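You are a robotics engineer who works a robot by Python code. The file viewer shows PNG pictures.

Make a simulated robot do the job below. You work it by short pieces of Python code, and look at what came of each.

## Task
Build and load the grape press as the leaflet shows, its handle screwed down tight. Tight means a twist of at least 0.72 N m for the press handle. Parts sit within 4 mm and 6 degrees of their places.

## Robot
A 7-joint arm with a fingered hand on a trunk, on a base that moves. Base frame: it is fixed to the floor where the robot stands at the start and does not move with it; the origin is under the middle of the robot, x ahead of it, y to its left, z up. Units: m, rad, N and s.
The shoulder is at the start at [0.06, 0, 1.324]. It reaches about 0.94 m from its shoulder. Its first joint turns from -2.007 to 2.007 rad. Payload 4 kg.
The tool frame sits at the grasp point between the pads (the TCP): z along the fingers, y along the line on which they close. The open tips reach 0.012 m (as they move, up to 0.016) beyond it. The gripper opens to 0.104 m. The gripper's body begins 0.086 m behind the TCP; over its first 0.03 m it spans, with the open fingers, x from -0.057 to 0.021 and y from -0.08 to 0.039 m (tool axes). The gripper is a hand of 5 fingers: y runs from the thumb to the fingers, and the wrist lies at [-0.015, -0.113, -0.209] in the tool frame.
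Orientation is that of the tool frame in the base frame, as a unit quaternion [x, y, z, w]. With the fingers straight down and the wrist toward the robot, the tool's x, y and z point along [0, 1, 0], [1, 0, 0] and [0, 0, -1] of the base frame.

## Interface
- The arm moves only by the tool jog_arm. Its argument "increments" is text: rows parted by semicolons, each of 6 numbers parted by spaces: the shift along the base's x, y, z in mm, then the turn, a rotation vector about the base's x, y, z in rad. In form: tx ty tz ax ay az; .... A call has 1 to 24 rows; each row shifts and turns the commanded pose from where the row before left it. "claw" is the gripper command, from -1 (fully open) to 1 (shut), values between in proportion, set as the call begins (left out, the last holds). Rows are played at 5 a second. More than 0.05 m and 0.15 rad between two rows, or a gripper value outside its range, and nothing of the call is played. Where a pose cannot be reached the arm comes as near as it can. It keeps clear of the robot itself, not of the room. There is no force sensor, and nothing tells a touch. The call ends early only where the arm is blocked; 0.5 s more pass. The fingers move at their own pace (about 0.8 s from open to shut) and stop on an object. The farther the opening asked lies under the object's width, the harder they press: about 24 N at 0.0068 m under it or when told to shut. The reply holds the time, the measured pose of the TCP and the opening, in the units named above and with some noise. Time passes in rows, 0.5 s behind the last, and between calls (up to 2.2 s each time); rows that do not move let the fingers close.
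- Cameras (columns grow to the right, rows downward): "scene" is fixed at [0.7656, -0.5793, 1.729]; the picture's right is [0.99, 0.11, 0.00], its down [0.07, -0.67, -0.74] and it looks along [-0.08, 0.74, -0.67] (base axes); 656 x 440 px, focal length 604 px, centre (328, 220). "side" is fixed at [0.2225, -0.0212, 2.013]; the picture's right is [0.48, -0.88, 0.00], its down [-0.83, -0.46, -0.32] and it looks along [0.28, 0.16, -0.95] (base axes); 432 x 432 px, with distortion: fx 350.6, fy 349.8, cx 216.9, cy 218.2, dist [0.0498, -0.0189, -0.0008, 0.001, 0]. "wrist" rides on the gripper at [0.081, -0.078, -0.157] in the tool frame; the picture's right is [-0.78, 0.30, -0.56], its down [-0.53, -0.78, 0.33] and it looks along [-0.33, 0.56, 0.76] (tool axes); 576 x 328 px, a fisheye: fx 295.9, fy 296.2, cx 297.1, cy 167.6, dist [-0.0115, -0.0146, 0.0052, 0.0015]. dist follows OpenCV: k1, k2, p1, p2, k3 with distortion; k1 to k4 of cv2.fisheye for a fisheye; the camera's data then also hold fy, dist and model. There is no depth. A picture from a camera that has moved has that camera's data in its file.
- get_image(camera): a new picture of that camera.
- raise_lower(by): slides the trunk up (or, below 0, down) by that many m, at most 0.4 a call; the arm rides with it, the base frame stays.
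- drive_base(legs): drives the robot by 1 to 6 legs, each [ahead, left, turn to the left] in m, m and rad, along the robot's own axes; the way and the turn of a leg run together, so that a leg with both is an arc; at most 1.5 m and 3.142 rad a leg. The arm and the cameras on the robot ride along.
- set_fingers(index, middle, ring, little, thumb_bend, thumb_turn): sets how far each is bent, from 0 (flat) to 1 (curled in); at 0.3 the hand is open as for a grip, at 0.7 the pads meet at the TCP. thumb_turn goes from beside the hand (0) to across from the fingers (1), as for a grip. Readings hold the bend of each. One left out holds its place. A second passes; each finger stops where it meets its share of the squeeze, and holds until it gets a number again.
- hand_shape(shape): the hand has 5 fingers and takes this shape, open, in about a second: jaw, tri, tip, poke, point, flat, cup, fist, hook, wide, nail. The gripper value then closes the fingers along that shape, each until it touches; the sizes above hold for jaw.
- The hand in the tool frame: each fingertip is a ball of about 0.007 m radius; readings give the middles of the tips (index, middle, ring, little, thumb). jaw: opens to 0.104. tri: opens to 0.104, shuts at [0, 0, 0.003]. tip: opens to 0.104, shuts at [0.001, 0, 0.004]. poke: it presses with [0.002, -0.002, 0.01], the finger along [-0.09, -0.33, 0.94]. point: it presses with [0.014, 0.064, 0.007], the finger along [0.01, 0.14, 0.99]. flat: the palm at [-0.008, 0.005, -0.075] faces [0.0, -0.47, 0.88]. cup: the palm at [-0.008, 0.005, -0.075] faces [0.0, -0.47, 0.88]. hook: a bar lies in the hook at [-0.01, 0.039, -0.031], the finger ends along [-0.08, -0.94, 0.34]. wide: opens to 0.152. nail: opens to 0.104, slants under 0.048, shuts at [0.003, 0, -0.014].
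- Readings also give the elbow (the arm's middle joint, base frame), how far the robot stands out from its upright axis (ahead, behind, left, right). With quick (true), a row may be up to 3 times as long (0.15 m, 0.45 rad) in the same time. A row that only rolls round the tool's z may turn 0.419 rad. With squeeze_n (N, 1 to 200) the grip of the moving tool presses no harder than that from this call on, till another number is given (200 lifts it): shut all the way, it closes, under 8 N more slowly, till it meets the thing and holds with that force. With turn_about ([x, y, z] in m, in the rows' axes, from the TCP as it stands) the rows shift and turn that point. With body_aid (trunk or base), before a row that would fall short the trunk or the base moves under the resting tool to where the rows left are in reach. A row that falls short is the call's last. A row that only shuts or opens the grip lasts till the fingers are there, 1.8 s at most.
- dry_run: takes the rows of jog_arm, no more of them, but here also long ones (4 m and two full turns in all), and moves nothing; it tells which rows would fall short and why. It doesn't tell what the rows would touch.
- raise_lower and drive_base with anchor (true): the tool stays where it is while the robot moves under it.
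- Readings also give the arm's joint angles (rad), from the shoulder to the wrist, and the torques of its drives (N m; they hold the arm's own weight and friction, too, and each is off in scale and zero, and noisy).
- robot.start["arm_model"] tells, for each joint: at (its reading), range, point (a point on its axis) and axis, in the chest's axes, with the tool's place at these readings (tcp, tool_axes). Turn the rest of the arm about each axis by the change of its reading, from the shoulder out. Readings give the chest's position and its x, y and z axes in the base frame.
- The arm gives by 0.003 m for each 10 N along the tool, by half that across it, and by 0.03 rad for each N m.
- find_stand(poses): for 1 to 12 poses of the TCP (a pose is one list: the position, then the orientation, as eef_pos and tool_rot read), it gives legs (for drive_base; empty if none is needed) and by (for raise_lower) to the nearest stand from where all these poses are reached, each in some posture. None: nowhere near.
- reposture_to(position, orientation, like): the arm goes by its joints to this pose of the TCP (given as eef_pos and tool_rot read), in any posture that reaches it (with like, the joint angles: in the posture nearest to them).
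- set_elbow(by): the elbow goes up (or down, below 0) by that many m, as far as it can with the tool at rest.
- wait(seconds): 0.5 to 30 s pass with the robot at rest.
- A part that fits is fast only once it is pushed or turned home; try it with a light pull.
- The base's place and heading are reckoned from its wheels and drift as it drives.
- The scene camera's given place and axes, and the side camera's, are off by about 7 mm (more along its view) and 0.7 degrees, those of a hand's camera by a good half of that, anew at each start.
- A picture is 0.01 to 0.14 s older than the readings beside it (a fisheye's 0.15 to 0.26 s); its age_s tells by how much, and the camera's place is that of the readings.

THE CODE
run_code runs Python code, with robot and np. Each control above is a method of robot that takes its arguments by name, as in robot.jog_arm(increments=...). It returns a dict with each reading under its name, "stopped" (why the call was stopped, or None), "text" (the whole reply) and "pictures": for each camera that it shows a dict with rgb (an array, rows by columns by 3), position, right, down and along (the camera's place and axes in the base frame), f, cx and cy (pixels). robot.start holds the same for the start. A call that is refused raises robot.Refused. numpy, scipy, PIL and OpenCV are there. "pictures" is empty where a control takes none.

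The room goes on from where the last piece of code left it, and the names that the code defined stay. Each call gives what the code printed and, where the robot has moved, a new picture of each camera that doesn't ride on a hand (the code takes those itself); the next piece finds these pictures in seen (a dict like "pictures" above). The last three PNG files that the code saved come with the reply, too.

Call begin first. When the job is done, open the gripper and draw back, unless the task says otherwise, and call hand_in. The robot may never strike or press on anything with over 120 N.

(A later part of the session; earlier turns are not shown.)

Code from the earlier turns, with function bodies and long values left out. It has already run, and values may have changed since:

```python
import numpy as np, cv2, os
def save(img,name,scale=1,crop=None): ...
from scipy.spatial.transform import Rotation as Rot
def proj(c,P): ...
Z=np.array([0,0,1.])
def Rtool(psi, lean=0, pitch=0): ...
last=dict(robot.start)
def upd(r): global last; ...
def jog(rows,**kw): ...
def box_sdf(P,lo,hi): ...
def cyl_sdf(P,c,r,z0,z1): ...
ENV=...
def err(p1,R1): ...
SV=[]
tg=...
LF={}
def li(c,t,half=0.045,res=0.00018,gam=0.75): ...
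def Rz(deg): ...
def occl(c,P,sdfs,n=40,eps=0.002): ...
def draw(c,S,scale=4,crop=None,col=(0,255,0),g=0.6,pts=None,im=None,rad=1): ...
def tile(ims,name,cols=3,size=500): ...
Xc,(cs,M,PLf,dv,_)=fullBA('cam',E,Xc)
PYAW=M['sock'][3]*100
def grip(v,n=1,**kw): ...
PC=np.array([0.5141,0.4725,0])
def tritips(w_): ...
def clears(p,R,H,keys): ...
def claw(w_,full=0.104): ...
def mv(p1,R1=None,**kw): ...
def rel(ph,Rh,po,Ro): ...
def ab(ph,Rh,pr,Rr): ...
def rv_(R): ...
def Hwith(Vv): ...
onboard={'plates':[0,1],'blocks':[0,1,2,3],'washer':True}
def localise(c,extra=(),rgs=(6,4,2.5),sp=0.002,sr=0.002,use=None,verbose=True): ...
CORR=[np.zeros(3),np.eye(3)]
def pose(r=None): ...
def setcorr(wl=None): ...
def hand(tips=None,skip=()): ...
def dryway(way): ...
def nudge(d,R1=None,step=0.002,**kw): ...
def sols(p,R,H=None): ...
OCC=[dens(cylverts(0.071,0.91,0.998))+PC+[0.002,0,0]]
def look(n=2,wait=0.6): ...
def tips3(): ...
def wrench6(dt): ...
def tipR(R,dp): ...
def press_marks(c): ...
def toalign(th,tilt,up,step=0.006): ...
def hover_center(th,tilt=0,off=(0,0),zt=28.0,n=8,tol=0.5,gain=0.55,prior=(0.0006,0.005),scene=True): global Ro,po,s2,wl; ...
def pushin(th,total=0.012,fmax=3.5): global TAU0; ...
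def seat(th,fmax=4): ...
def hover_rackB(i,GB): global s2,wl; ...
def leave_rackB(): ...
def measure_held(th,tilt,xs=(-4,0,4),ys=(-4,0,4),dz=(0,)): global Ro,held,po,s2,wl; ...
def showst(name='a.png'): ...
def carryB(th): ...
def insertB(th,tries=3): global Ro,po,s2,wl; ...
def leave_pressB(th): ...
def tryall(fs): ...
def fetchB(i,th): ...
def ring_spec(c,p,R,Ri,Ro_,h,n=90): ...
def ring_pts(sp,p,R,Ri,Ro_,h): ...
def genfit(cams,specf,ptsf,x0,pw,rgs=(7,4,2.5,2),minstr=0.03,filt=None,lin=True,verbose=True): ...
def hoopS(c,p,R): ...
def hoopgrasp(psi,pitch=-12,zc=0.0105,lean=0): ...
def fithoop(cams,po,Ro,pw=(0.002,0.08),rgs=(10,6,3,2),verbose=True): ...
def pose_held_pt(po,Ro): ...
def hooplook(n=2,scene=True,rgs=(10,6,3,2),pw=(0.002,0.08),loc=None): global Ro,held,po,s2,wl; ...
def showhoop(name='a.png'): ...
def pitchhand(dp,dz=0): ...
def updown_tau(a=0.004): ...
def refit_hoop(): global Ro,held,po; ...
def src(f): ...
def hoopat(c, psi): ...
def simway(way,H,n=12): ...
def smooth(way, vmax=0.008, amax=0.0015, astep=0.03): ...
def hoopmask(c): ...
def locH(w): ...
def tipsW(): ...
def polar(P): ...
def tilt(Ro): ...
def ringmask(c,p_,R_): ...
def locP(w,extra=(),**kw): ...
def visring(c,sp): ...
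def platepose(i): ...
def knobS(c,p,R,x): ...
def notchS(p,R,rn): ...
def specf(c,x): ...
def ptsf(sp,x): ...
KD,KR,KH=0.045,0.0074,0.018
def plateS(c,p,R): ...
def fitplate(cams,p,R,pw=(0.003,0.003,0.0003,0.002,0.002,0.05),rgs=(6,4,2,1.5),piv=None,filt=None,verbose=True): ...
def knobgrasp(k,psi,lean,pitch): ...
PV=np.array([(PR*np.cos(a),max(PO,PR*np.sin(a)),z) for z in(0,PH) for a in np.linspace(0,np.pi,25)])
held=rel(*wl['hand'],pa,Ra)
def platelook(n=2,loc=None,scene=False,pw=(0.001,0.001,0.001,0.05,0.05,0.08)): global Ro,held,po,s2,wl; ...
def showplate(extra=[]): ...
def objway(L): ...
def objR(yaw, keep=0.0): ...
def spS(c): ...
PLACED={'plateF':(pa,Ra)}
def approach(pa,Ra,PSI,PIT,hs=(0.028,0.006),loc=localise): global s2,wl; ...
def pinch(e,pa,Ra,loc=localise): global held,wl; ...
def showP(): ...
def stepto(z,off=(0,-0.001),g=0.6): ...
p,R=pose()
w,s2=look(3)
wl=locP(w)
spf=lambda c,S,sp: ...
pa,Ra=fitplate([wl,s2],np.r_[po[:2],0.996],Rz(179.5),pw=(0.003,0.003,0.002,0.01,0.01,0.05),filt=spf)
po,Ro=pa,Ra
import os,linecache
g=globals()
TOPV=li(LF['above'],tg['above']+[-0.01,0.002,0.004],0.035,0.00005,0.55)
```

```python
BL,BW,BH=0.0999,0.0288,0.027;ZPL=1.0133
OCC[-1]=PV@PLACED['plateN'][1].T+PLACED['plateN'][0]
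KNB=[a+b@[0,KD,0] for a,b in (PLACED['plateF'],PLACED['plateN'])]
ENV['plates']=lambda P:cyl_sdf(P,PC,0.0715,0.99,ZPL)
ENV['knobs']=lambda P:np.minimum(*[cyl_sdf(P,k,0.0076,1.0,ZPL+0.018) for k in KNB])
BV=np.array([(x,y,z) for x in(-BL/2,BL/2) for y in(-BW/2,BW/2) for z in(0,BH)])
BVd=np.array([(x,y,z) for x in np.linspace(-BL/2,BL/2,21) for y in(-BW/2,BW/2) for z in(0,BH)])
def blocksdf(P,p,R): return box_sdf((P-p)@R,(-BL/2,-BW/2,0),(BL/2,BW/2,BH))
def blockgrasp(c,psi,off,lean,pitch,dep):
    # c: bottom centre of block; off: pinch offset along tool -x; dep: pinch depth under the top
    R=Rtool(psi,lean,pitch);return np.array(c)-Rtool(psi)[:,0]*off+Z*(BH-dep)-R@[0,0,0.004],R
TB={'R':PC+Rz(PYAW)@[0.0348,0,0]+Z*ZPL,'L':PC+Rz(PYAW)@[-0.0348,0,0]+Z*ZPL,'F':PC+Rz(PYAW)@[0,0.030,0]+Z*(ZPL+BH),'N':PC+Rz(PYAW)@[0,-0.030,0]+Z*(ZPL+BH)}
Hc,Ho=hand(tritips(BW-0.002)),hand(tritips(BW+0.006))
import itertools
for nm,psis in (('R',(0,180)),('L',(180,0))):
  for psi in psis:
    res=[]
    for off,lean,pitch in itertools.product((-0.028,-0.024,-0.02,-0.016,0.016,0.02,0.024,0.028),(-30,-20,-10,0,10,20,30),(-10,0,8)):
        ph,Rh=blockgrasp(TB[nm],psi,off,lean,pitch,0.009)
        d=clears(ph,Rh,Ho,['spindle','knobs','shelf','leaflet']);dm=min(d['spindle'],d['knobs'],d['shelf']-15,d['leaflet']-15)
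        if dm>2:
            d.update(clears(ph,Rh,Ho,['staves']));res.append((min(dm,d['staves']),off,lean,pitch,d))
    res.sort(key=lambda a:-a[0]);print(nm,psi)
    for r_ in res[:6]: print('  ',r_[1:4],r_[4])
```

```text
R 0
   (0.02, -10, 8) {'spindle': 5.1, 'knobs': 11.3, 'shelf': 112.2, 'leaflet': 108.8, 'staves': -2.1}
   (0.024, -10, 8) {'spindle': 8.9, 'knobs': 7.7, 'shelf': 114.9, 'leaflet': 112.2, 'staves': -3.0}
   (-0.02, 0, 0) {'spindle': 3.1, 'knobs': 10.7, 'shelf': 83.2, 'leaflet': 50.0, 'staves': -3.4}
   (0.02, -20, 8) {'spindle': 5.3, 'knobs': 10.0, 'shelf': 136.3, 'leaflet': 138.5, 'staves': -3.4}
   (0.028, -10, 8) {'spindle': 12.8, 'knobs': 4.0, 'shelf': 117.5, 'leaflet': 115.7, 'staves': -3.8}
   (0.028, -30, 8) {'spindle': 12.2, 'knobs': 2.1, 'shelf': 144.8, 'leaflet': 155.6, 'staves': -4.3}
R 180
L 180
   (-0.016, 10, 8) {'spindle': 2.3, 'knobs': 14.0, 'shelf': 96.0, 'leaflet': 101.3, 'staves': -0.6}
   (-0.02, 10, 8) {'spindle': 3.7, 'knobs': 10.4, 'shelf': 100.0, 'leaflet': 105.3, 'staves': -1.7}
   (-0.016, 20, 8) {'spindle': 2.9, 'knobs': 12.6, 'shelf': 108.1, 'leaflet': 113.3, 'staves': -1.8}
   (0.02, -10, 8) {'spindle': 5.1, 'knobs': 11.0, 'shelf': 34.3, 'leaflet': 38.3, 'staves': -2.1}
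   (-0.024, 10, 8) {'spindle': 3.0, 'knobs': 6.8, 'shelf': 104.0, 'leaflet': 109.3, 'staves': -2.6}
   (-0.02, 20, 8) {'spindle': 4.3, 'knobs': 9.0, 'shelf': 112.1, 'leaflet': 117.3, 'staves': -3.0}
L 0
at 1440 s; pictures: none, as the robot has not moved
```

```python
print(np.round(last['fingertips'],4))
for nm,psi in (('R',0),):
  for dep in (0.009,0.007):
    for pitch in (0,8,15,22):
        res=[]
        for off,lean in itertools.product((-0.024,-0.02,-0.017,0.017,0.02,0.024),(-20,-10,-5,0,5,10,20)):
            ph,Rh=blockgrasp(TB[nm],psi,off,lean,pitch,dep)
            d=clears(ph,Rh,Ho,['spindle','knobs']);dm=min(d.values())
            if dm>2:
                d.update(clears(ph,Rh,Ho,['staves']));P=Ho[:,:3]@Rh.T+ph;i=(ENV['staves'](P)-Ho[:,3]).argmin();res.append((min(dm,d['staves']),off,lean,d,(Ho[i]*1000).round(0).tolist(),clears(ph,Rh,Hc,['staves'])))
        res.sort(key=lambda a:-a[0]);print(dep,pitch)
        for r_ in res[:3]: print('  ',r_[1:])
```

```text
[[ 0.0094  0.0186  0.0046]
 [-0.0085  0.0195  0.0038]
 [-0.0244 -0.0072 -0.0554]
 [-0.0359 -0.0083 -0.0619]
 [-0.0009 -0.0194  0.0035]]
0.009 0
   (-0.02, 0, {'spindle': 3.1, 'knobs': 10.7, 'staves': -3.4}, [8.0, 32.0, -3.0, 8.0], {'staves': -2.1})
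   (-0.017, 5, {'spindle': 2.7, 'knobs': 13.2, 'staves': -3.9}, [8.0, 35.0, -7.0, 8.0], {'staves': -2.1})
   (-0.02, 5, {'spindle': 5.7, 'knobs': 10.5, 'staves': -4.1}, [8.0, 35.0, -7.0, 8.0], {'staves': -2.8})
0.009 8
   (-0.017, 5, {'spindle': 2.3, 'knobs': 12.6, 'staves': -0.2}, [8.0, 32.0, -3.0, 8.0], {'staves': 2.0})
   (-0.02, 5, {'spindle': 3.0, 'knobs': 9.7, 'staves': -0.9}, [8.0, 32.0, -3.0, 8.0], {'staves': 1.4})
   (-0.017, 10, {'spindle': 3.3, 'knobs': 12.2, 'staves': -0.9}, [8.0, 32.0, -3.0, 8.0], {'staves': 1.1})
0.009 15
   (0.02, -5, {'spindle': 3.6, 'knobs': 11.0, 'staves': 2.0}, [-9.0, 28.0, 0.0, 7.0], {'staves': 4.0})
   (0.02, -10, {'spindle': 4.3, 'knobs': 10.7, 'staves': 1.3}, [-9.0, 32.0, -3.0, 8.0], {'staves': 3.2})
   (0.024, -5, {'spindle': 6.8, 'knobs': 7.2, 'staves': 0.9}, [-9.0, 28.0, 0.0, 7.0], {'staves': 3.0})
0.009 22
   (0.02, -10, {'spindle': 3.6, 'knobs': 10.4, 'staves': 3.8}, [-9.0, 28.0, 0.0, 7.0], {'staves': 6.2})
   (0.024, -5, {'spindle': 4.4, 'knobs': 6.9, 'staves': 3.6}, [-9.0, 28.0, 0.0, 7.0], {'staves': 5.8})
   (0.024, -10, {'spindle': 7.5, 'knobs': 6.5, 'staves': 2.8}, [-9.0, 28.0, 0.0, 7.0], {'staves': 5.3})
0.007 0
   (-0.017, 5, {'spindle': 2.7, 'knobs': 13.7, 'staves': -2.3}, [8.0, 32.0, -3.0, 8.0], {'staves': -0.7})
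   (-0.02, 0, {'spindle': 3.1, 'knobs': 10.9, 'staves': -2.7}, [8.0, 32.0, -3.0, 8.0], {'staves': -0.6})
   (-0.017, 10, {'spindle': 4.3, 'knobs': 13.4, 'staves': -2.8}, [8.0, 35.0, -7.0, 8.0], {'staves': -1.5})
0.007 8
   (-0.02, 0, {'spindle': 3.2, 'knobs': 10.4, 'staves': 1.3}, [8.0, 32.0, -3.0, 8.0], {'staves': 3.2})
   (-0.017, 5, {'spindle': 2.3, 'knobs': 12.9, 'staves': 1.1}, [8.0, 32.0, -3.0, 8.0], {'staves': 3.4})
   (-0.02, 5, {'spindle': 5.0, 'knobs': 10.1, 'staves': 0.5}, [8.0, 32.0, -3.0, 8.0], {'staves': 2.6})
0.007 15
   (0.02, -5, {'spindle': 3.9, 'knobs': 11.6, 'staves': 2.9}, [-9.0, 28.0, 0.0, 7.0], {'staves': 5.3})
   (0.02, -10, {'spindle': 4.3, 'knobs': 11.2, 'staves': 2.2}, [-9.0, 28.0, 0.0, 7.0], {'staves': 4.4})
   (0.024, -5, {'spindle': 7.5, 'knobs': 7.9, 'staves': 1.8}, [-9.0, 28.0, 0.0, 7.0], {'staves': 4.4})
0.007 22
   (0.024, -5, {'spindle': 5.3, 'knobs': 7.1, 'staves': 4.4}, [-9.0, 24.0, 4.0, 7.0], {'staves': 6.7})
   (0.024, -10, {'spindle': 7.5, 'knobs': 7.0, 'staves': 3.9}, [-9.0, 24.0, 4.0, 7.0], {'staves': 6.0})
   (0.02, -10, {'spindle': 3.6, 'knobs': 10.9, 'staves': 4.9}, [-9.0, 28.0, 0.0, 7.0], {'staves': 7.1})
at 1440 s; pictures: none, as the robot has not moved
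```

```python
mb=M['blocks']
def blockpose(i): return np.array([mb[3*i],mb[3*i+1],0.870]),Rz(mb[3*i+2]*100)
for a in ((0.021,-5,11,0.0098),(0.021,-8,11,0.0098),(0.022,-8,14,0.0108)):
    ph,Rh=blockgrasp(TB['R'],0.3,*a);print(a,clears(ph,Rh,Ho,['spindle','knobs','staves']),clears(ph,Rh,Hc,['spindle','knobs','staves']),((np.array(tritips(BW))@Rh.T+ph)[[0,1,4],2]-ZPL-BH).round(4))
GB=(0.0215,-7,12,0.0103)
for c,q in sols(*blockgrasp(TB['R'],0.3,*GB))[:5]: print(round(c,2),q.round(2))
print()
for c,q in sols(*blockgrasp(blockpose(2)[0],0.4,*GB))[:5]: print(round(c,2),q.round(2))
print()
for c,q in sols(*blockgrasp(TB['L'],180.3,*GB))[:3]: print(round(c,2),q.round(2))
print()
for c,q in sols(*blockgrasp(TB['L'],180.3,-0.021,10,12,0.0103))[:3]: print(round(c,2),q.round(2))
p,R=pose();B2=blockpose(2)[0]
way=[(p+[0,-0.01,0.03],R),(np.array([0.38,0.42,1.11]),R),blockgrasp(B2+[0.1,0.03,0.17],0.4,*GB),blockgrasp(B2+Z*0.07,0.4,*GB),blockgrasp(B2,0.4,*GB),blockgrasp(B2+Z*0.07,0.4,*GB),blockgrasp([0.36,0.44,1.125],0.3,*GB),blockgrasp(np.r_[TB['R'][:2],1.125],0.3,*GB),blockgrasp(TB['R'],0.3,*GB)]
print(dryway(way));simway(way,Hc)
```

```text
(0.021, -5, 11, 0.0098) {'spindle': 2.7, 'knobs': 10.2, 'staves': -0.6} {'spindle': 2.7, 'knobs': 11.3, 'staves': 1.7} [-0.0051 -0.0066 -0.0131]
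(0.021, -8, 11, 0.0098) {'spindle': 5.7, 'knobs': 9.8, 'staves': -1.2} {'spindle': 6.1, 'knobs': 10.9, 'staves': 1.3} [-0.0047 -0.0071 -0.0131]
(0.022, -8, 14, 0.0108) {'spindle': 6.4, 'knobs': 8.4, 'staves': -0.6} {'spindle': 6.9, 'knobs': 9.4, 'staves': 1.7} [-0.0046 -0.007  -0.0152]
0.23 [ 0.26  0.91 -0.25  1.93  1.33 -0.56 -0.17]
0.27 [ 0.56  0.9   0.1   1.93  1.25 -0.79 -0.28]
0.3 [-0.03  1.02 -0.6   1.93  1.4  -0.3  -0.05]
0.37 [ 0.9   0.98  0.5   1.93  1.13 -1.05 -0.41]
0.84 [-0.33  1.31 -1.    1.93  1.8   0.1  -0.16]

0.75 [-0.46  1.44  0.5   1.55  1.93 -1.38  0.2 ]
0.8 [-0.78  1.34  0.1   1.55  2.34 -1.1   0.01]
0.87 [-1.34  1.48 -0.6   1.55  0.15  0.91  2.51]
1.44 [-1.61  1.77 -1.    1.55  0.8   1.1   2.09]
2.02 [-1.06  1.36 -0.25  1.55 -0.38  0.95  2.88]

1.09 [ 0.48  1.37 -0.6   0.91 -2.1  -1.82  0.54]
1.12 [ 0.95  1.35  0.5   0.91  0.09  1.58 -2.21]
1.12 [ 0.78  1.3   0.1   0.91  0.44  1.62 -2.38]

0.72 [ 0.51  1.23 -0.6   1.28 -2.05 -1.68  0.09]
0.73 [ 0.71  1.14 -0.25  1.28 -2.32 -1.51  0.21]
1.33 [ 0.32  1.42 -1.    1.28 -1.71 -1.93  0.01]
(True, 'every row is in reach\n')
[ 0.13  0.61 -0.53  2.16  0.92 -0.18 -0.09] 0.028 spindle
[-0.78  0.87 -1.11  2.29  1.13  0.12  0.23] 0.028 spindle
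[-1.48  1.3  -1.09  1.95  0.42  0.88  1.9 ] 0.077 staves
[-1.55  1.48 -0.9   1.68  0.47  1.02  2.19] 0.035 low
[-1.53  1.66 -0.87  1.55  0.59  1.01  2.22] -0.031 low
[-1.55  1.48 -0.9   1.68  0.48  1.02  2.19] -0.029 low
[-1.09  1.07 -1.3   2.23  0.36  0.43  1.38] 0.051 low
[-0.37  0.97 -1.11  1.99  0.35  0.15  1.  ] 0.02 spindle
[-0.26  1.22 -0.91  1.93  0.56 -0.02  1.  ] 0.001 staves
at 1440 s; pictures: scene, side
```

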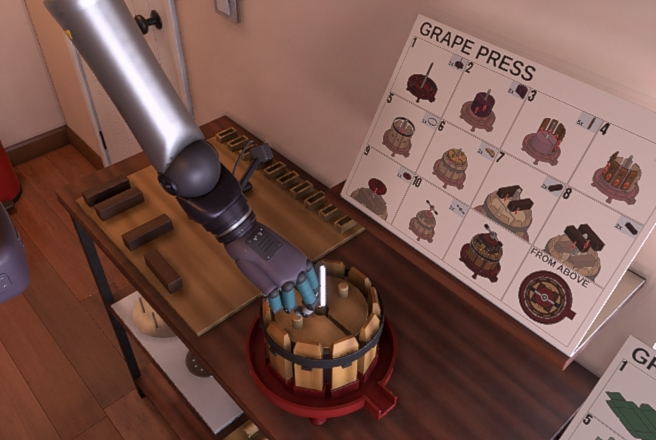

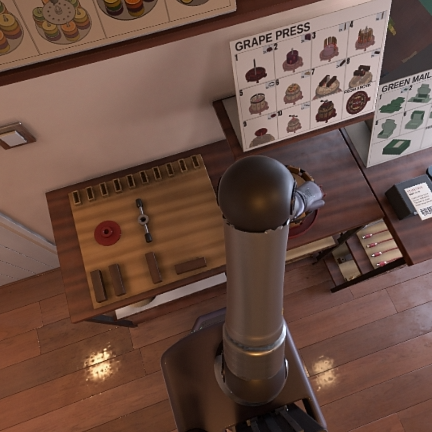

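```python
p,R=pose()
out=[(p+[0,-0.012,0.03],tipR(R,6)),blockgrasp([0.38,0.45,1.10],20,*GB),blockgrasp([0.26,0.47,1.03],90,*GB),blockgrasp([0.13,0.44,0.98],150,*GB),blockgrasp(B2+Z*0.075,180.4,*GB)]
back=[blockgrasp(B2,180.4,*GB),blockgrasp(B2+Z*0.07,180.4,*GB),blockgrasp([0.15,0.45,0.97],140,*GB),blockgrasp([0.26,0.47,1.0],80,*GB),blockgrasp([0.33,0.47,1.06],25,*GB),blockgrasp([0.42,0.47,1.125],10,*GB),blockgrasp(np.r_[TB['R'][:2],1.125],0.3,*GB),blockgrasp(TB['R'],0.3,*GB)]
print(dryway(out+back));simway(out+back,Hc)
```

```text
(True, 'every row is in reach\n')
[ 0.15  0.62 -0.45  2.21  0.9  -0.37 -0.03] 0.028 spindle
[-0.35  0.56 -0.52  2.34  1.26 -0.49 -0.09] 0.029 spindle
[ 0.2   0.77 -0.2   2.32 -0.56 -0.88  0.35] 0.072 staves
[ 0.21  0.97 -0.01  2.   -1.51 -0.85  0.39] 0.075 low
[-0.24  1.13 -0.24  1.79 -1.67 -1.09  0.44] 0.04 low
[-0.25  1.34 -0.24  1.65 -1.58 -1.09  0.36] -0.031 low
[-0.27  1.15 -0.27  1.78 -1.64 -1.11  0.43] -0.029 low
[ 0.15  1.   -0.13  2.03 -1.3  -0.92  0.35] 0.038 low
[ 0.34  0.88  0.03  2.33 -0.2  -0.92  0.11] 0.068 low
[-0.07  0.66 -0.06  2.3   1.21 -0.75 -0.05] 0.07 staves
[ 0.09  0.48 -0.11  2.2   1.58 -0.7  -0.48] 0.064 spindle
[ 0.52  0.58  0.06  1.99  1.56 -0.71 -0.64] 0.019 spindle
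[ 0.54  0.89  0.07  1.93  1.26 -0.77 -0.27] 0.001 staves
at 1440 s; pictures: scene, side
```

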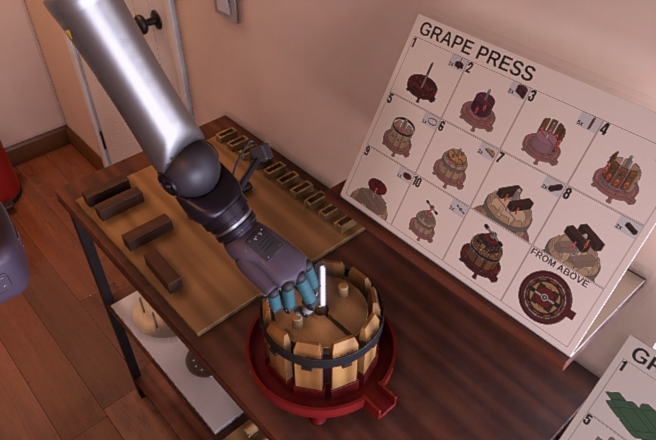

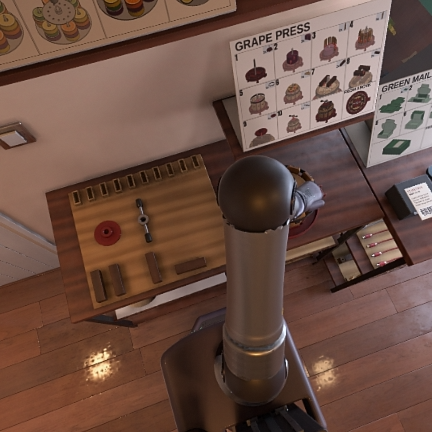

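```python
def run(way,v=0.02,a=0.004,ang=0.1,**kw):
    r=jog(smooth(way,v,a,ang),**kw)
    e,da=err(*way[-1])
    if r.get('stopped') or np.linalg.norm(e)>6: raise RuntimeError(f'stopped {e} {da} '+r['text'])
    print('q',np.round(last['joint angles'],2))
run(out[:1],0.008,0.002);run(out[1:]);setcorr()
grip(claw(BW+0.014),2,squeeze_n=8)
def boxedges(c,p,R,dims=(BL,BW,BH)):
    # visible edges of a box (silhouette and creases): spec rows (vertex a, vertex b, t)
    V=np.array([(x,y,z) for x in(-dims[0]/2,dims[0]/2) for y in(-dims[1]/2,dims[1]/2) for z in(0,dims[2])]);cp=R.T@(c['position']-p);sp=[]
    lo,hi=V.min(0),V.max(0);vis=lambda ax,s:(cp[ax]>hi[ax]+0.003) if s else (cp[ax]<lo[ax]-0.003)
    for i in range(8):
        for ax,bit in enumerate((4,2,1)):
            if i&bit: continue
            o=[(a_,bool(i&b_)) for a_,b_ in enumerate((4,2,1)) if a_!=ax];nv=sum(vis(*k) for k in o)
            if nv: sp+=[(*(V[i]+(V[i|bit]-V[i])*t),*np.eye(3)[ax],nv) for t in np.linspace(0.12 if ax==0 else 0.25,0.88 if ax==0 else 0.75,12 if ax==0 else 4)]
    return np.array(sp)
def boxpts(sp,p,R): return np.c_[sp[:,:3]@R.T+p,sp[:,3:6]@R.T]
def fitblock(cams,p,R,pw=(0.004,0.004,0.0004,0.002,0.002,0.06),rgs=(7,4,2.5,1.5),piv=None,filt=None,verbose=True):
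    g=p+R@[0,0,BH/2] if piv is None else piv
    def P_(x): dR=Rot.from_rotvec(x[3:]).as_matrix();return g+x[:3]+dR@(p-g),dR@R
    return P_(genfit(cams,lambda c,x:boxedges(c,*P_(x)),lambda sp,x:boxpts(sp,*P_(x)),np.zeros(6),pw,rgs=rgs,minstr=0.025,filt=filt,verbose=verbose))
def blockS(c,p,R): return boxpts(boxedges(c,p,R),p,R)
w,s2=look(3);wl=localise(w);setcorr(wl)
pa,Ra=fitblock([wl,s2],*blockpose(2));print(pa.round(4),rv_(Ra).round(1))
tile([draw(wl,blockS(wl,pa,Ra),4,(100,40,400,328)),draw(s2,blockS(s2,pa,Ra),8,(100,180,200,280))],'a.png',2,850)
```

```text
q [ 0.21  0.6  -0.38  2.21  0.93 -0.4  -0.09]
q [ 0.01  1.1   0.05  1.8  -1.89 -0.87  0.49]
loc {'block': 58} med 0.2 hand shift [ 1.7  0.3 -0.9] [ 0.01 -0.03 -0.02]
fit [(47, 0.35), (60, 0.22)]
[0.0478 0.4111 0.8701] [ 0.   0.1 90.7]
at 1452 s; pictures: scene, side, a.png
```

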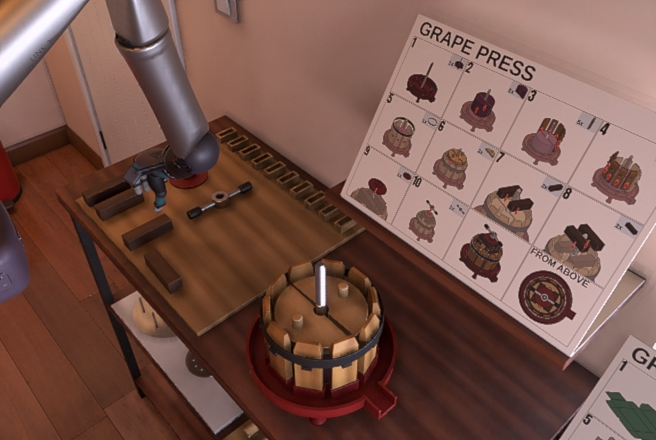

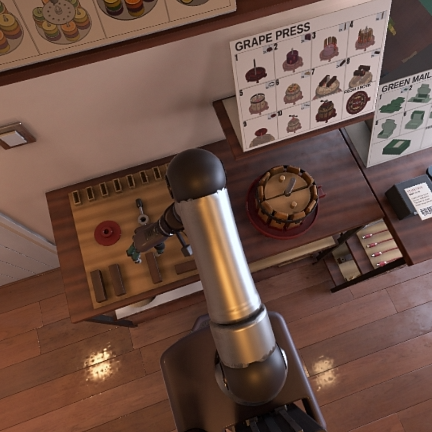

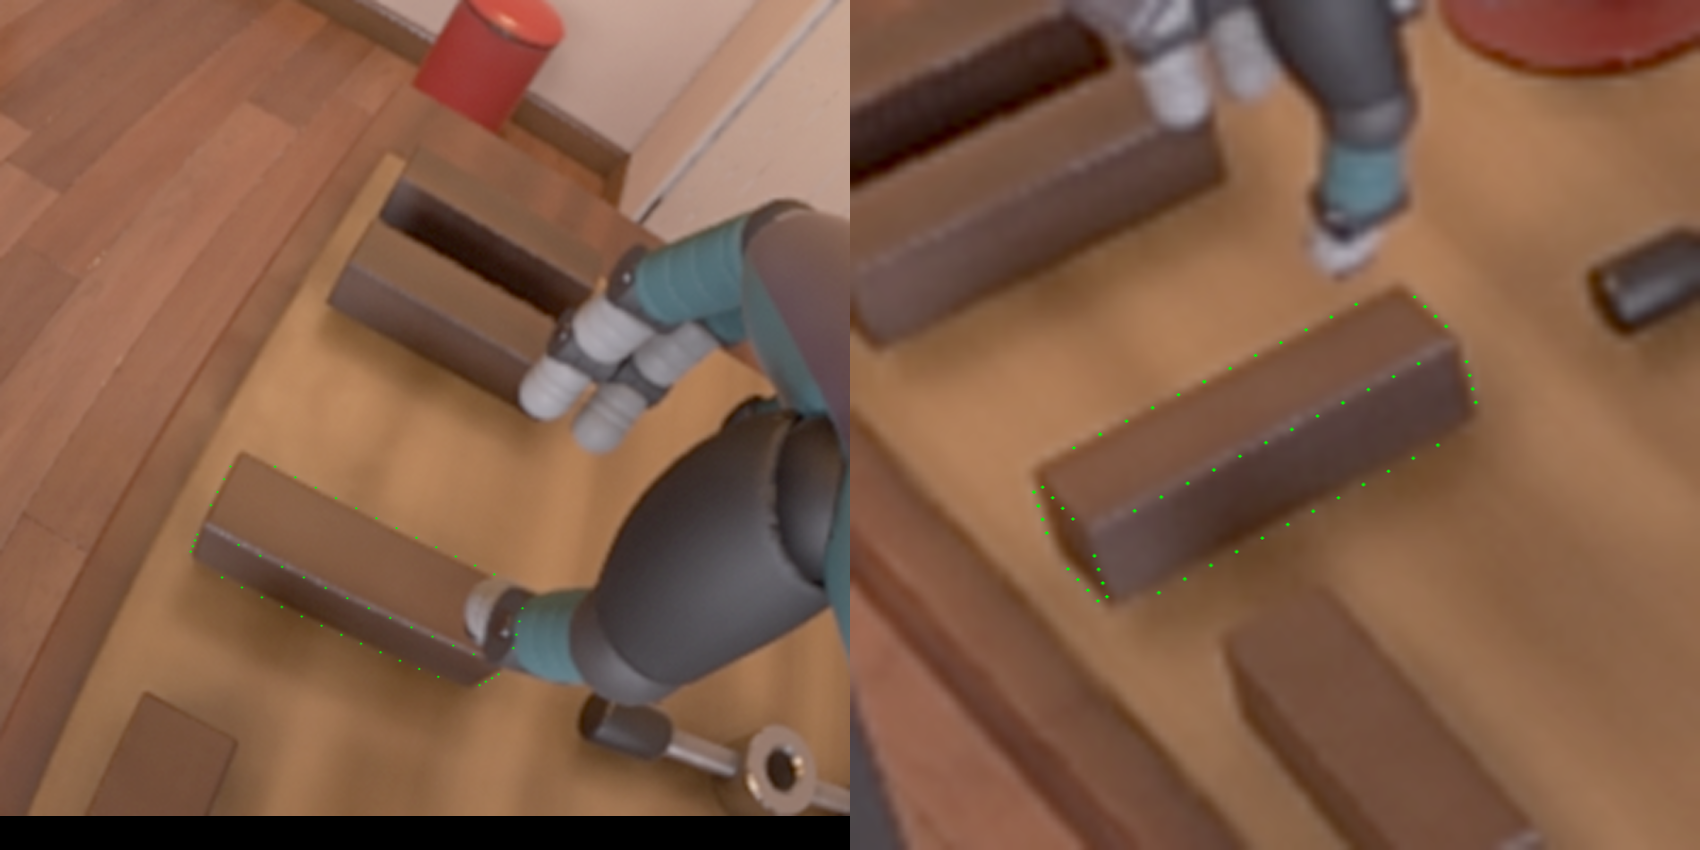

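```python
def approachB(pa,Ra,psi,G,hs=(0.03,0.008),gf=None):
    global wl,s2
    gf=gf or blockgrasp
    def ps(): yw=np.degrees(np.arctan2(Ra[1,0],Ra[0,0]));return psi+((yw-psi+45)%90-45)
    for h in hs:
        mv(*gf(pa+Z*h,ps(),*G),skip=('low',),step=0.012 if h>0.02 else 0.006)
        w,s2=look(2);wl=localise(w);setcorr(wl)
        pa,Ra=fitblock([wl],pa,Ra,rgs=(5,3,2,1.5));e,a=err(*gf(pa+Z*h,ps(),*G));print(pa.round(4),rv_(Ra).round(1),e.round(1),a.round(1))
        if np.abs(e).max()>4: break
    return pa,Ra,e
pa,Ra,e=approachB(pa,Ra,180,GB)
def P_(x): return pa+[x[0],x[1],0],Rz(x[2])@Ra
CI={id(c):c for c in [wl,s2]}
x=genfit([wl,s2],lambda c,x:boxedges(c,*P_(x)),lambda sp,x:boxpts(sp*np.r_[x[3:6],1,1,1,1],*P_(x)),np.r_[0,0,0,1,1,1.],[0.002,0.002,2,0.05,0.1,0.1],rgs=(3,2,1.5),minstr=0.025);print(x[3:]*[BL,BW,BH])
tile([draw(wl,blockS(wl,pa,Ra),4,(100,40,400,328)),draw(s2,blockS(s2,pa,Ra),8,(100,180,200,280))],'a.png',2,850)
```

```text
loc {'block': 55} med 0.28 hand shift [ 1.   0.2 -0.6] [ 0.01 -0.03 -0.04]
fit [(36, 0.26)]
[0.0479 0.4111 0.8698] [ 0.1  0.1 90.1] [-0.3  0.5 -1.6] [ 0.1 -0.2 -0.4]
loc {'block': 57} med 0.3 hand shift [ 0.3 -0.7 -0.5] [-0.01 -0.03  0.  ]
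fit [(35, 0.23)]
[0.0475 0.411  0.8694] [ 0.   0.1 90.7] [ 0.  -0.1 -0.7] [-0.   0.2  0.6]
fit [(40, 0.1), (46, 0.34)]
[0.1007 0.0285 0.026 ]
at 1457 s; pictures: scene, side, a.png
```

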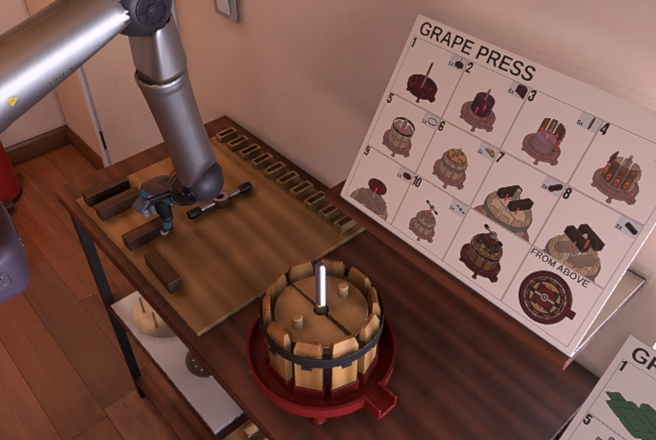

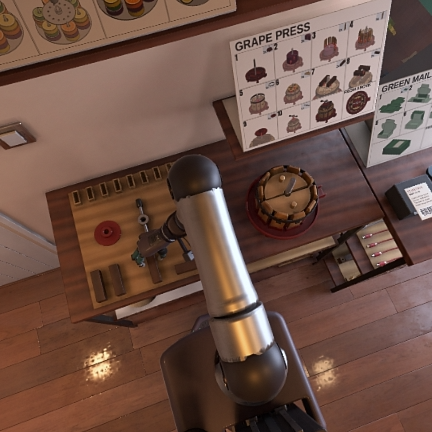

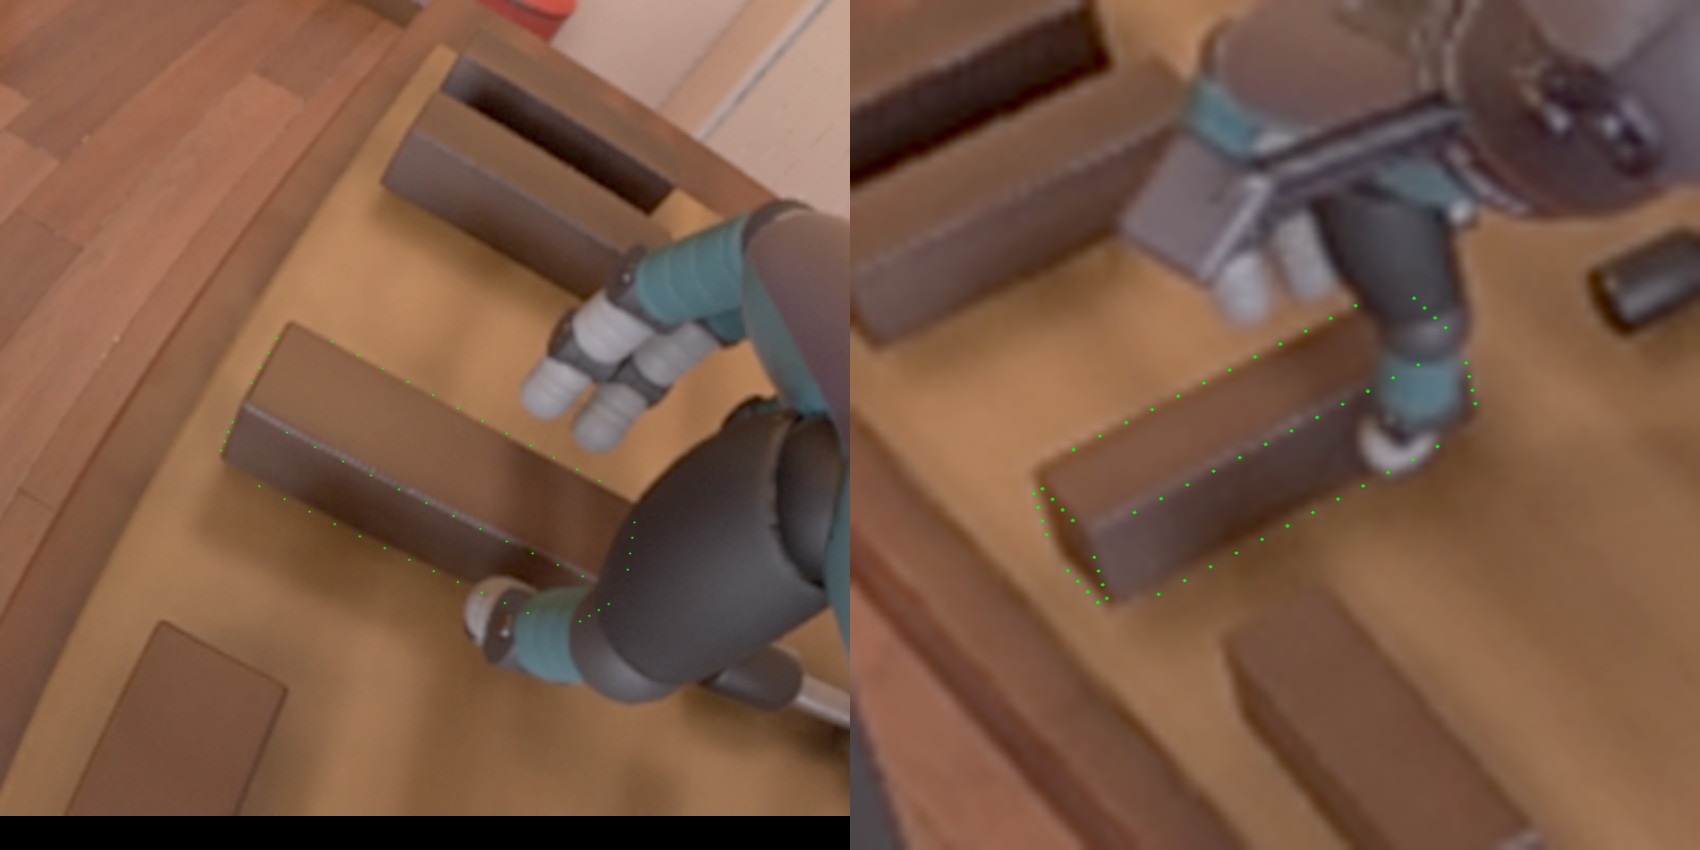

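```python
BL,BW,BH=0.1003,0.0286,0.0263
BV=np.array([(x,y,z) for x in(-BL/2,BL/2) for y in(-BW/2,BW/2) for z in(0,BH)])
BVd=np.array([(x,y,z) for x in np.linspace(-BL/2,BL/2,21) for y in(-BW/2,BW/2) for z in(0,BH)])
boxedges.__defaults__=((BL,BW,BH),)
def wcorr(w): wl=dict(w);wl['position']=w['position']+CORR[0];wl['hand']=(w['hand'][0]+CORR[0],w['hand'][1]);return wl
def tipsobj(): return ((np.array(last['fingertips'])[[0,1,4]]-held[0])@held[1]*1000).round(1).tolist()
def blocklook(n=2,loc=None,scene=False,pw=(0.0012,0.0012,0.0012,0.06,0.06,0.06),filt=None):
    global held,wl,s2,po,Ro
    w,s2=look(n)
    if loc is None: wl=wcorr(w)
    else:
        p_,R_=ab(w['hand'][0]+CORR[0],w['hand'][1],*held);wl=loc(w,[BV@R_.T+p_]);setcorr(wl)
    po,Ro=ab(*wl['hand'],*held);po,Ro=fitblock([wl,s2] if scene else [wl],po,Ro,pw,piv=wl['hand'][0]+wl['hand'][1]@[0,0,0.004],filt=filt,verbose=False);held=rel(*wl['hand'],po,Ro)
    print('centre',po.round(4),'tilt',tilt(Ro),'yaw',np.degrees(np.arctan2(Ro[1,0],Ro[0,0])).round(1),'tips in block',tipsobj())
def showblock(extra=[]):
    c=proj(s2,po[None]+Z*0.013)[0].astype(int);tile(extra+[draw(wl,blockS(wl,po,Ro),4,(120,60,400,328)),draw(s2,blockS(s2,po,Ro),6,(max(0,c[0]-65),max(0,c[1]-65),c[0]+65,min(440,c[1]+65)))],'a.png',2+len(extra),850 if not extra else 620)
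def pinchB(e,pa,Ra,h=0.008,sq=10):
    global held,wl
    nudge(np.r_[e[:2]*0.0007,-h+e[2]*0.001],step=0.003)
    grip(1,6,squeeze_n=5);grip(1,3,squeeze_n=sq);print(tips3())
    w,s2=look(2);wl=wcorr(w)
    pa,Ra=fitblock([wl],pa,Ra,rgs=(5,3,2,1.5));held=rel(*wl['hand'],pa,Ra);print(pa.round(4),rv_(Ra).round(1),tipsobj())
    return pa,Ra
pa[2]=0.8699
pa,Ra=pinchB(e,pa,Ra);onboard['blocks']=[0,1,3]
nudge([0,0,0.008],step=0.002);blocklook(scene=True);upd(robot.wait(seconds=1.5));blocklook(scene=True);showblock()
```

```text
(0.0228, [[8.3, 17.7, 3.2], [-9.6, 17.5, 4.5], [-0.7, -21.3, 3.1]])
fit [(31, 0.18)]
[0.0475 0.4106 0.8698] [ 0.   0.  89.5] [[13.1, 17.2, 22.0], [30.7, 17.4, 18.5], [21.5, -20.9, 13.0]]
centre [0.0456 0.4111 0.8765] tilt [ 3.6 -3. ] yaw 88.2 tips in block [[12.9, 18.0, 20.3], [30.3, 18.4, 15.9], [20.7, -20.4, 13.4]]
centre [0.0456 0.4115 0.8768] tilt [ 4.  -4.4] yaw 87.4 tips in block [[12.8, 18.2, 19.6], [30.1, 18.8, 14.8], [20.8, -20.2, 12.7]]
at 1465 s; pictures: scene, side, a.png
```

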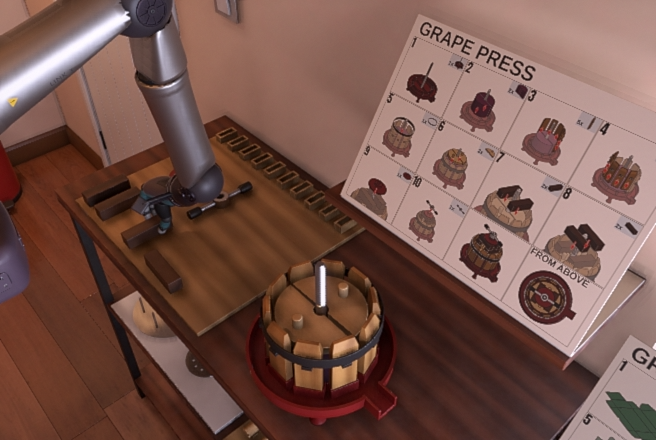

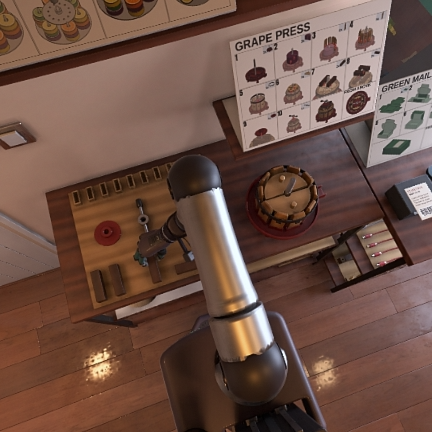

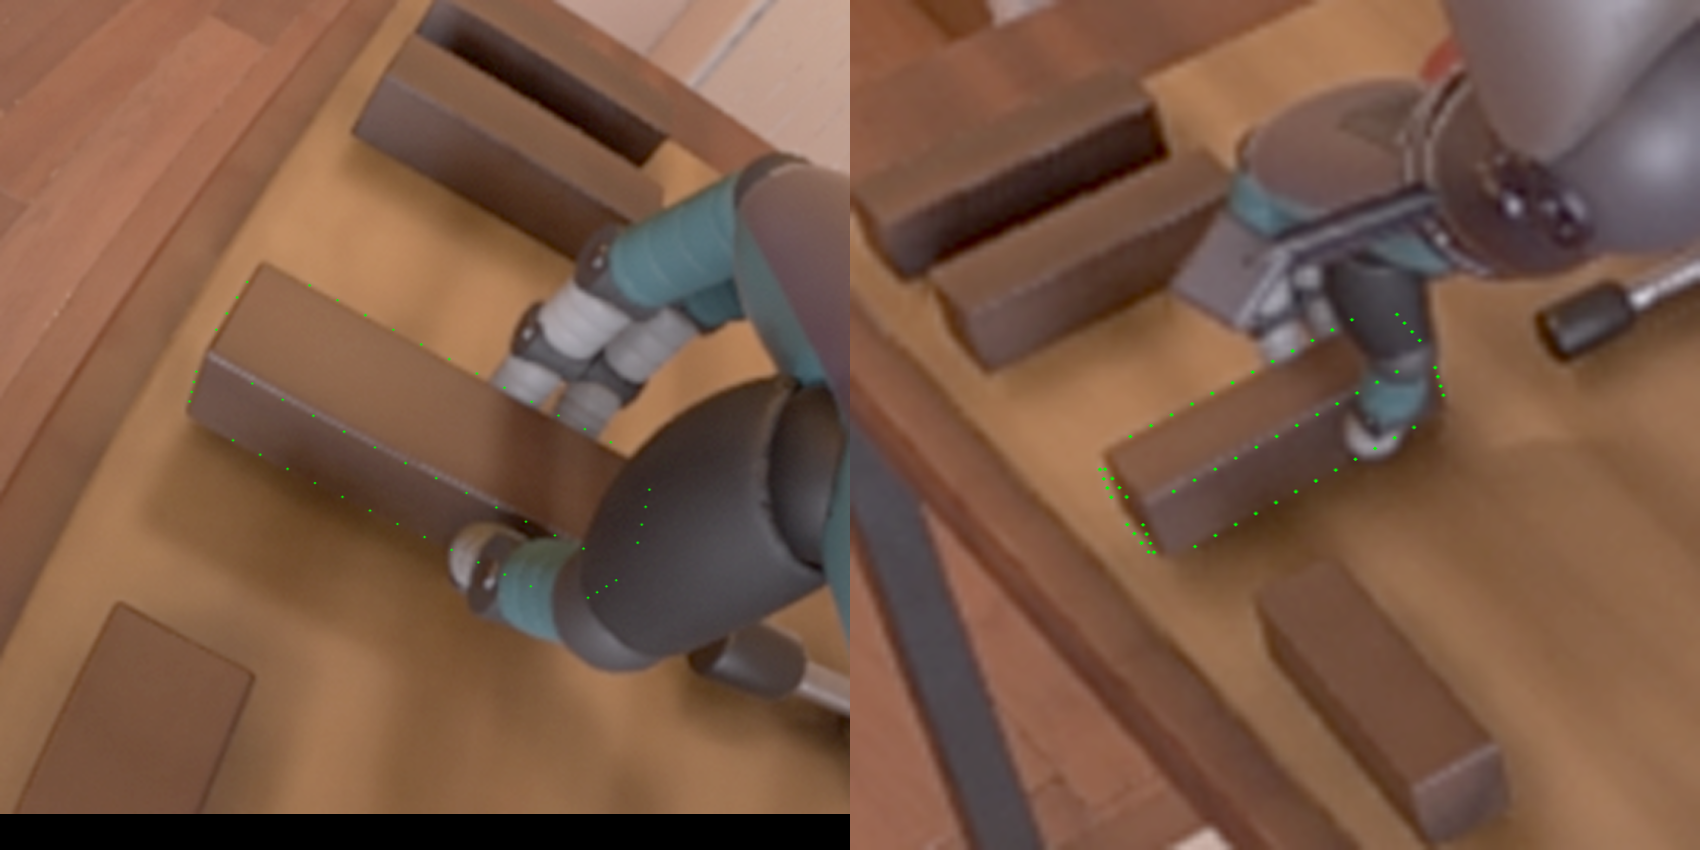

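```python
p,R=pose();run([(p+Z*0.025,R)],0.006,0.0015)
for i in range(2):
    blocklook(scene=True);upd(robot.wait(seconds=1))
showblock();print(tips3())
```

```text
q [ 0.01  1.22  0.06  1.73 -1.85 -0.84  0.43]
centre [0.0473 0.4116 0.9032] tilt [ 3.3 -2.6] yaw 87.5 tips in block [[12.4, 18.5, 19.1], [28.6, 20.2, 14.5], [20.8, -19.7, 12.0]]
centre [0.0473 0.4116 0.9032] tilt [ 3.3 -2.8] yaw 87.3 tips in block [[12.4, 18.6, 18.9], [28.5, 20.3, 14.3], [20.8, -19.6, 11.9]]
(0.0231, [[8.3, 17.7, 3.2], [-9.4, 17.9, 4.4], [0.6, -19.9, 3.4]])
at 1471 s; pictures: scene, side, a.png
```

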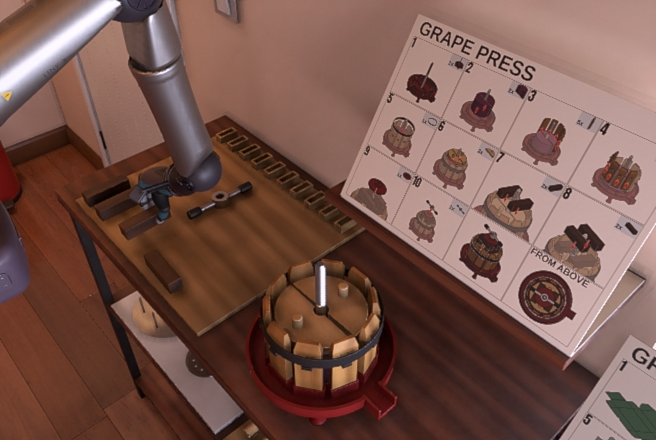

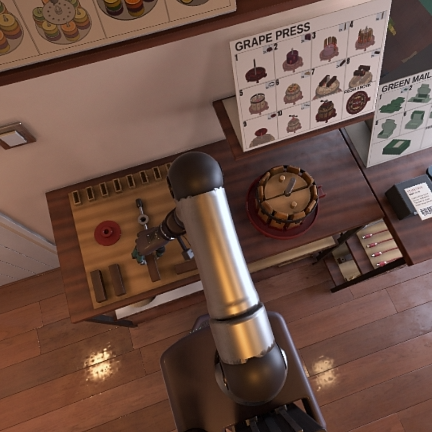

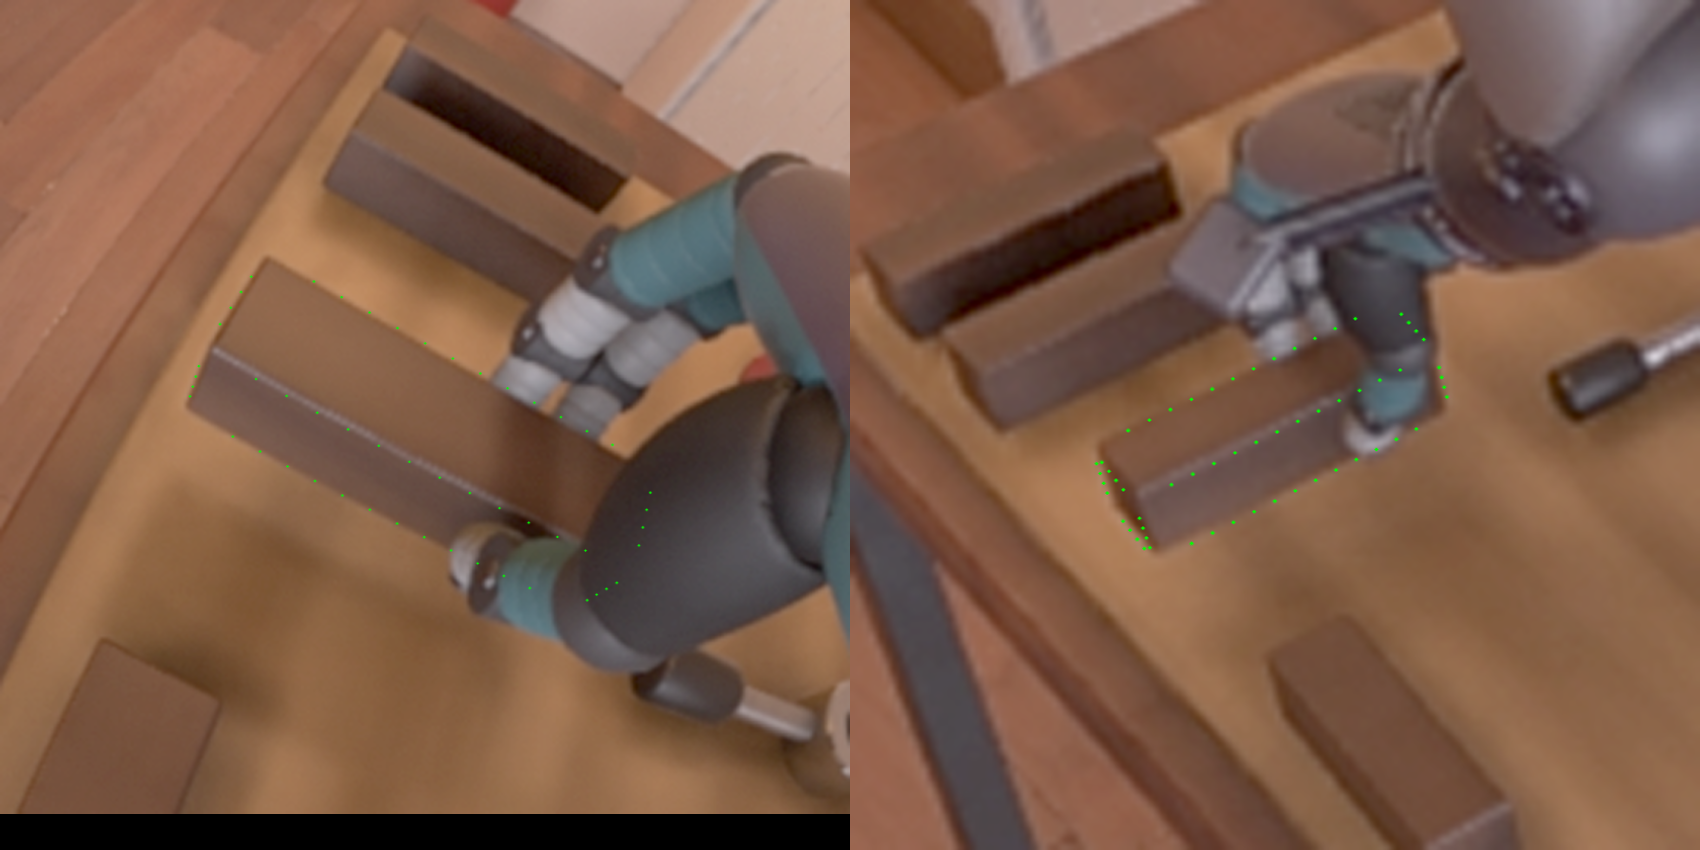

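```python
way=[blockgrasp(B2+Z*0.07,180.4,*GB),blockgrasp([0.15,0.45,0.96],140,*GB),blockgrasp([0.26,0.47,0.99],80,*GB),blockgrasp([0.33,0.47,1.06],25,*GB),blockgrasp([0.43,0.46,1.135],8,*GB)]
Hb=Hwith(BVd);print(dryway(way));simway(way,Hb)
run(way,0.014,0.002,0.09);setcorr()
blocklook(scene=True,loc=locP);showblock()
```

```text
(True, 'every row is in reach\n')
[-0.27  1.14 -0.27  1.78 -1.65 -1.11  0.43] -0.007 low
[ 0.16  1.02 -0.12  2.02 -1.29 -0.92  0.33] 0.029 low
[ 0.36  0.92  0.06  2.32 -0.2  -0.94  0.08] 0.05 low
[-0.03  0.65 -0.02  2.3   1.21 -0.77 -0.07] 0.07 staves
[ 0.15  0.43 -0.07  2.21  1.61 -0.72 -0.52] 0.066 staves
q [ 0.16  0.44 -0.06  2.21  1.61 -0.74 -0.52]
loc {'shelf': (30, 0.06), 'seated': (58, 0.47), 'rim': (27, 0.19)} hand shift [-0.2 -0.1  0. ]
centre [0.431  0.4603 1.1377] tilt [0.2 2.9] yaw -83.6 tips in block [[12.7, 17.7, 20.0], [30.4, 19.7, 16.4], [18.5, -18.6, 10.9]]
at 1483 s; pictures: scene, side, a.png
```

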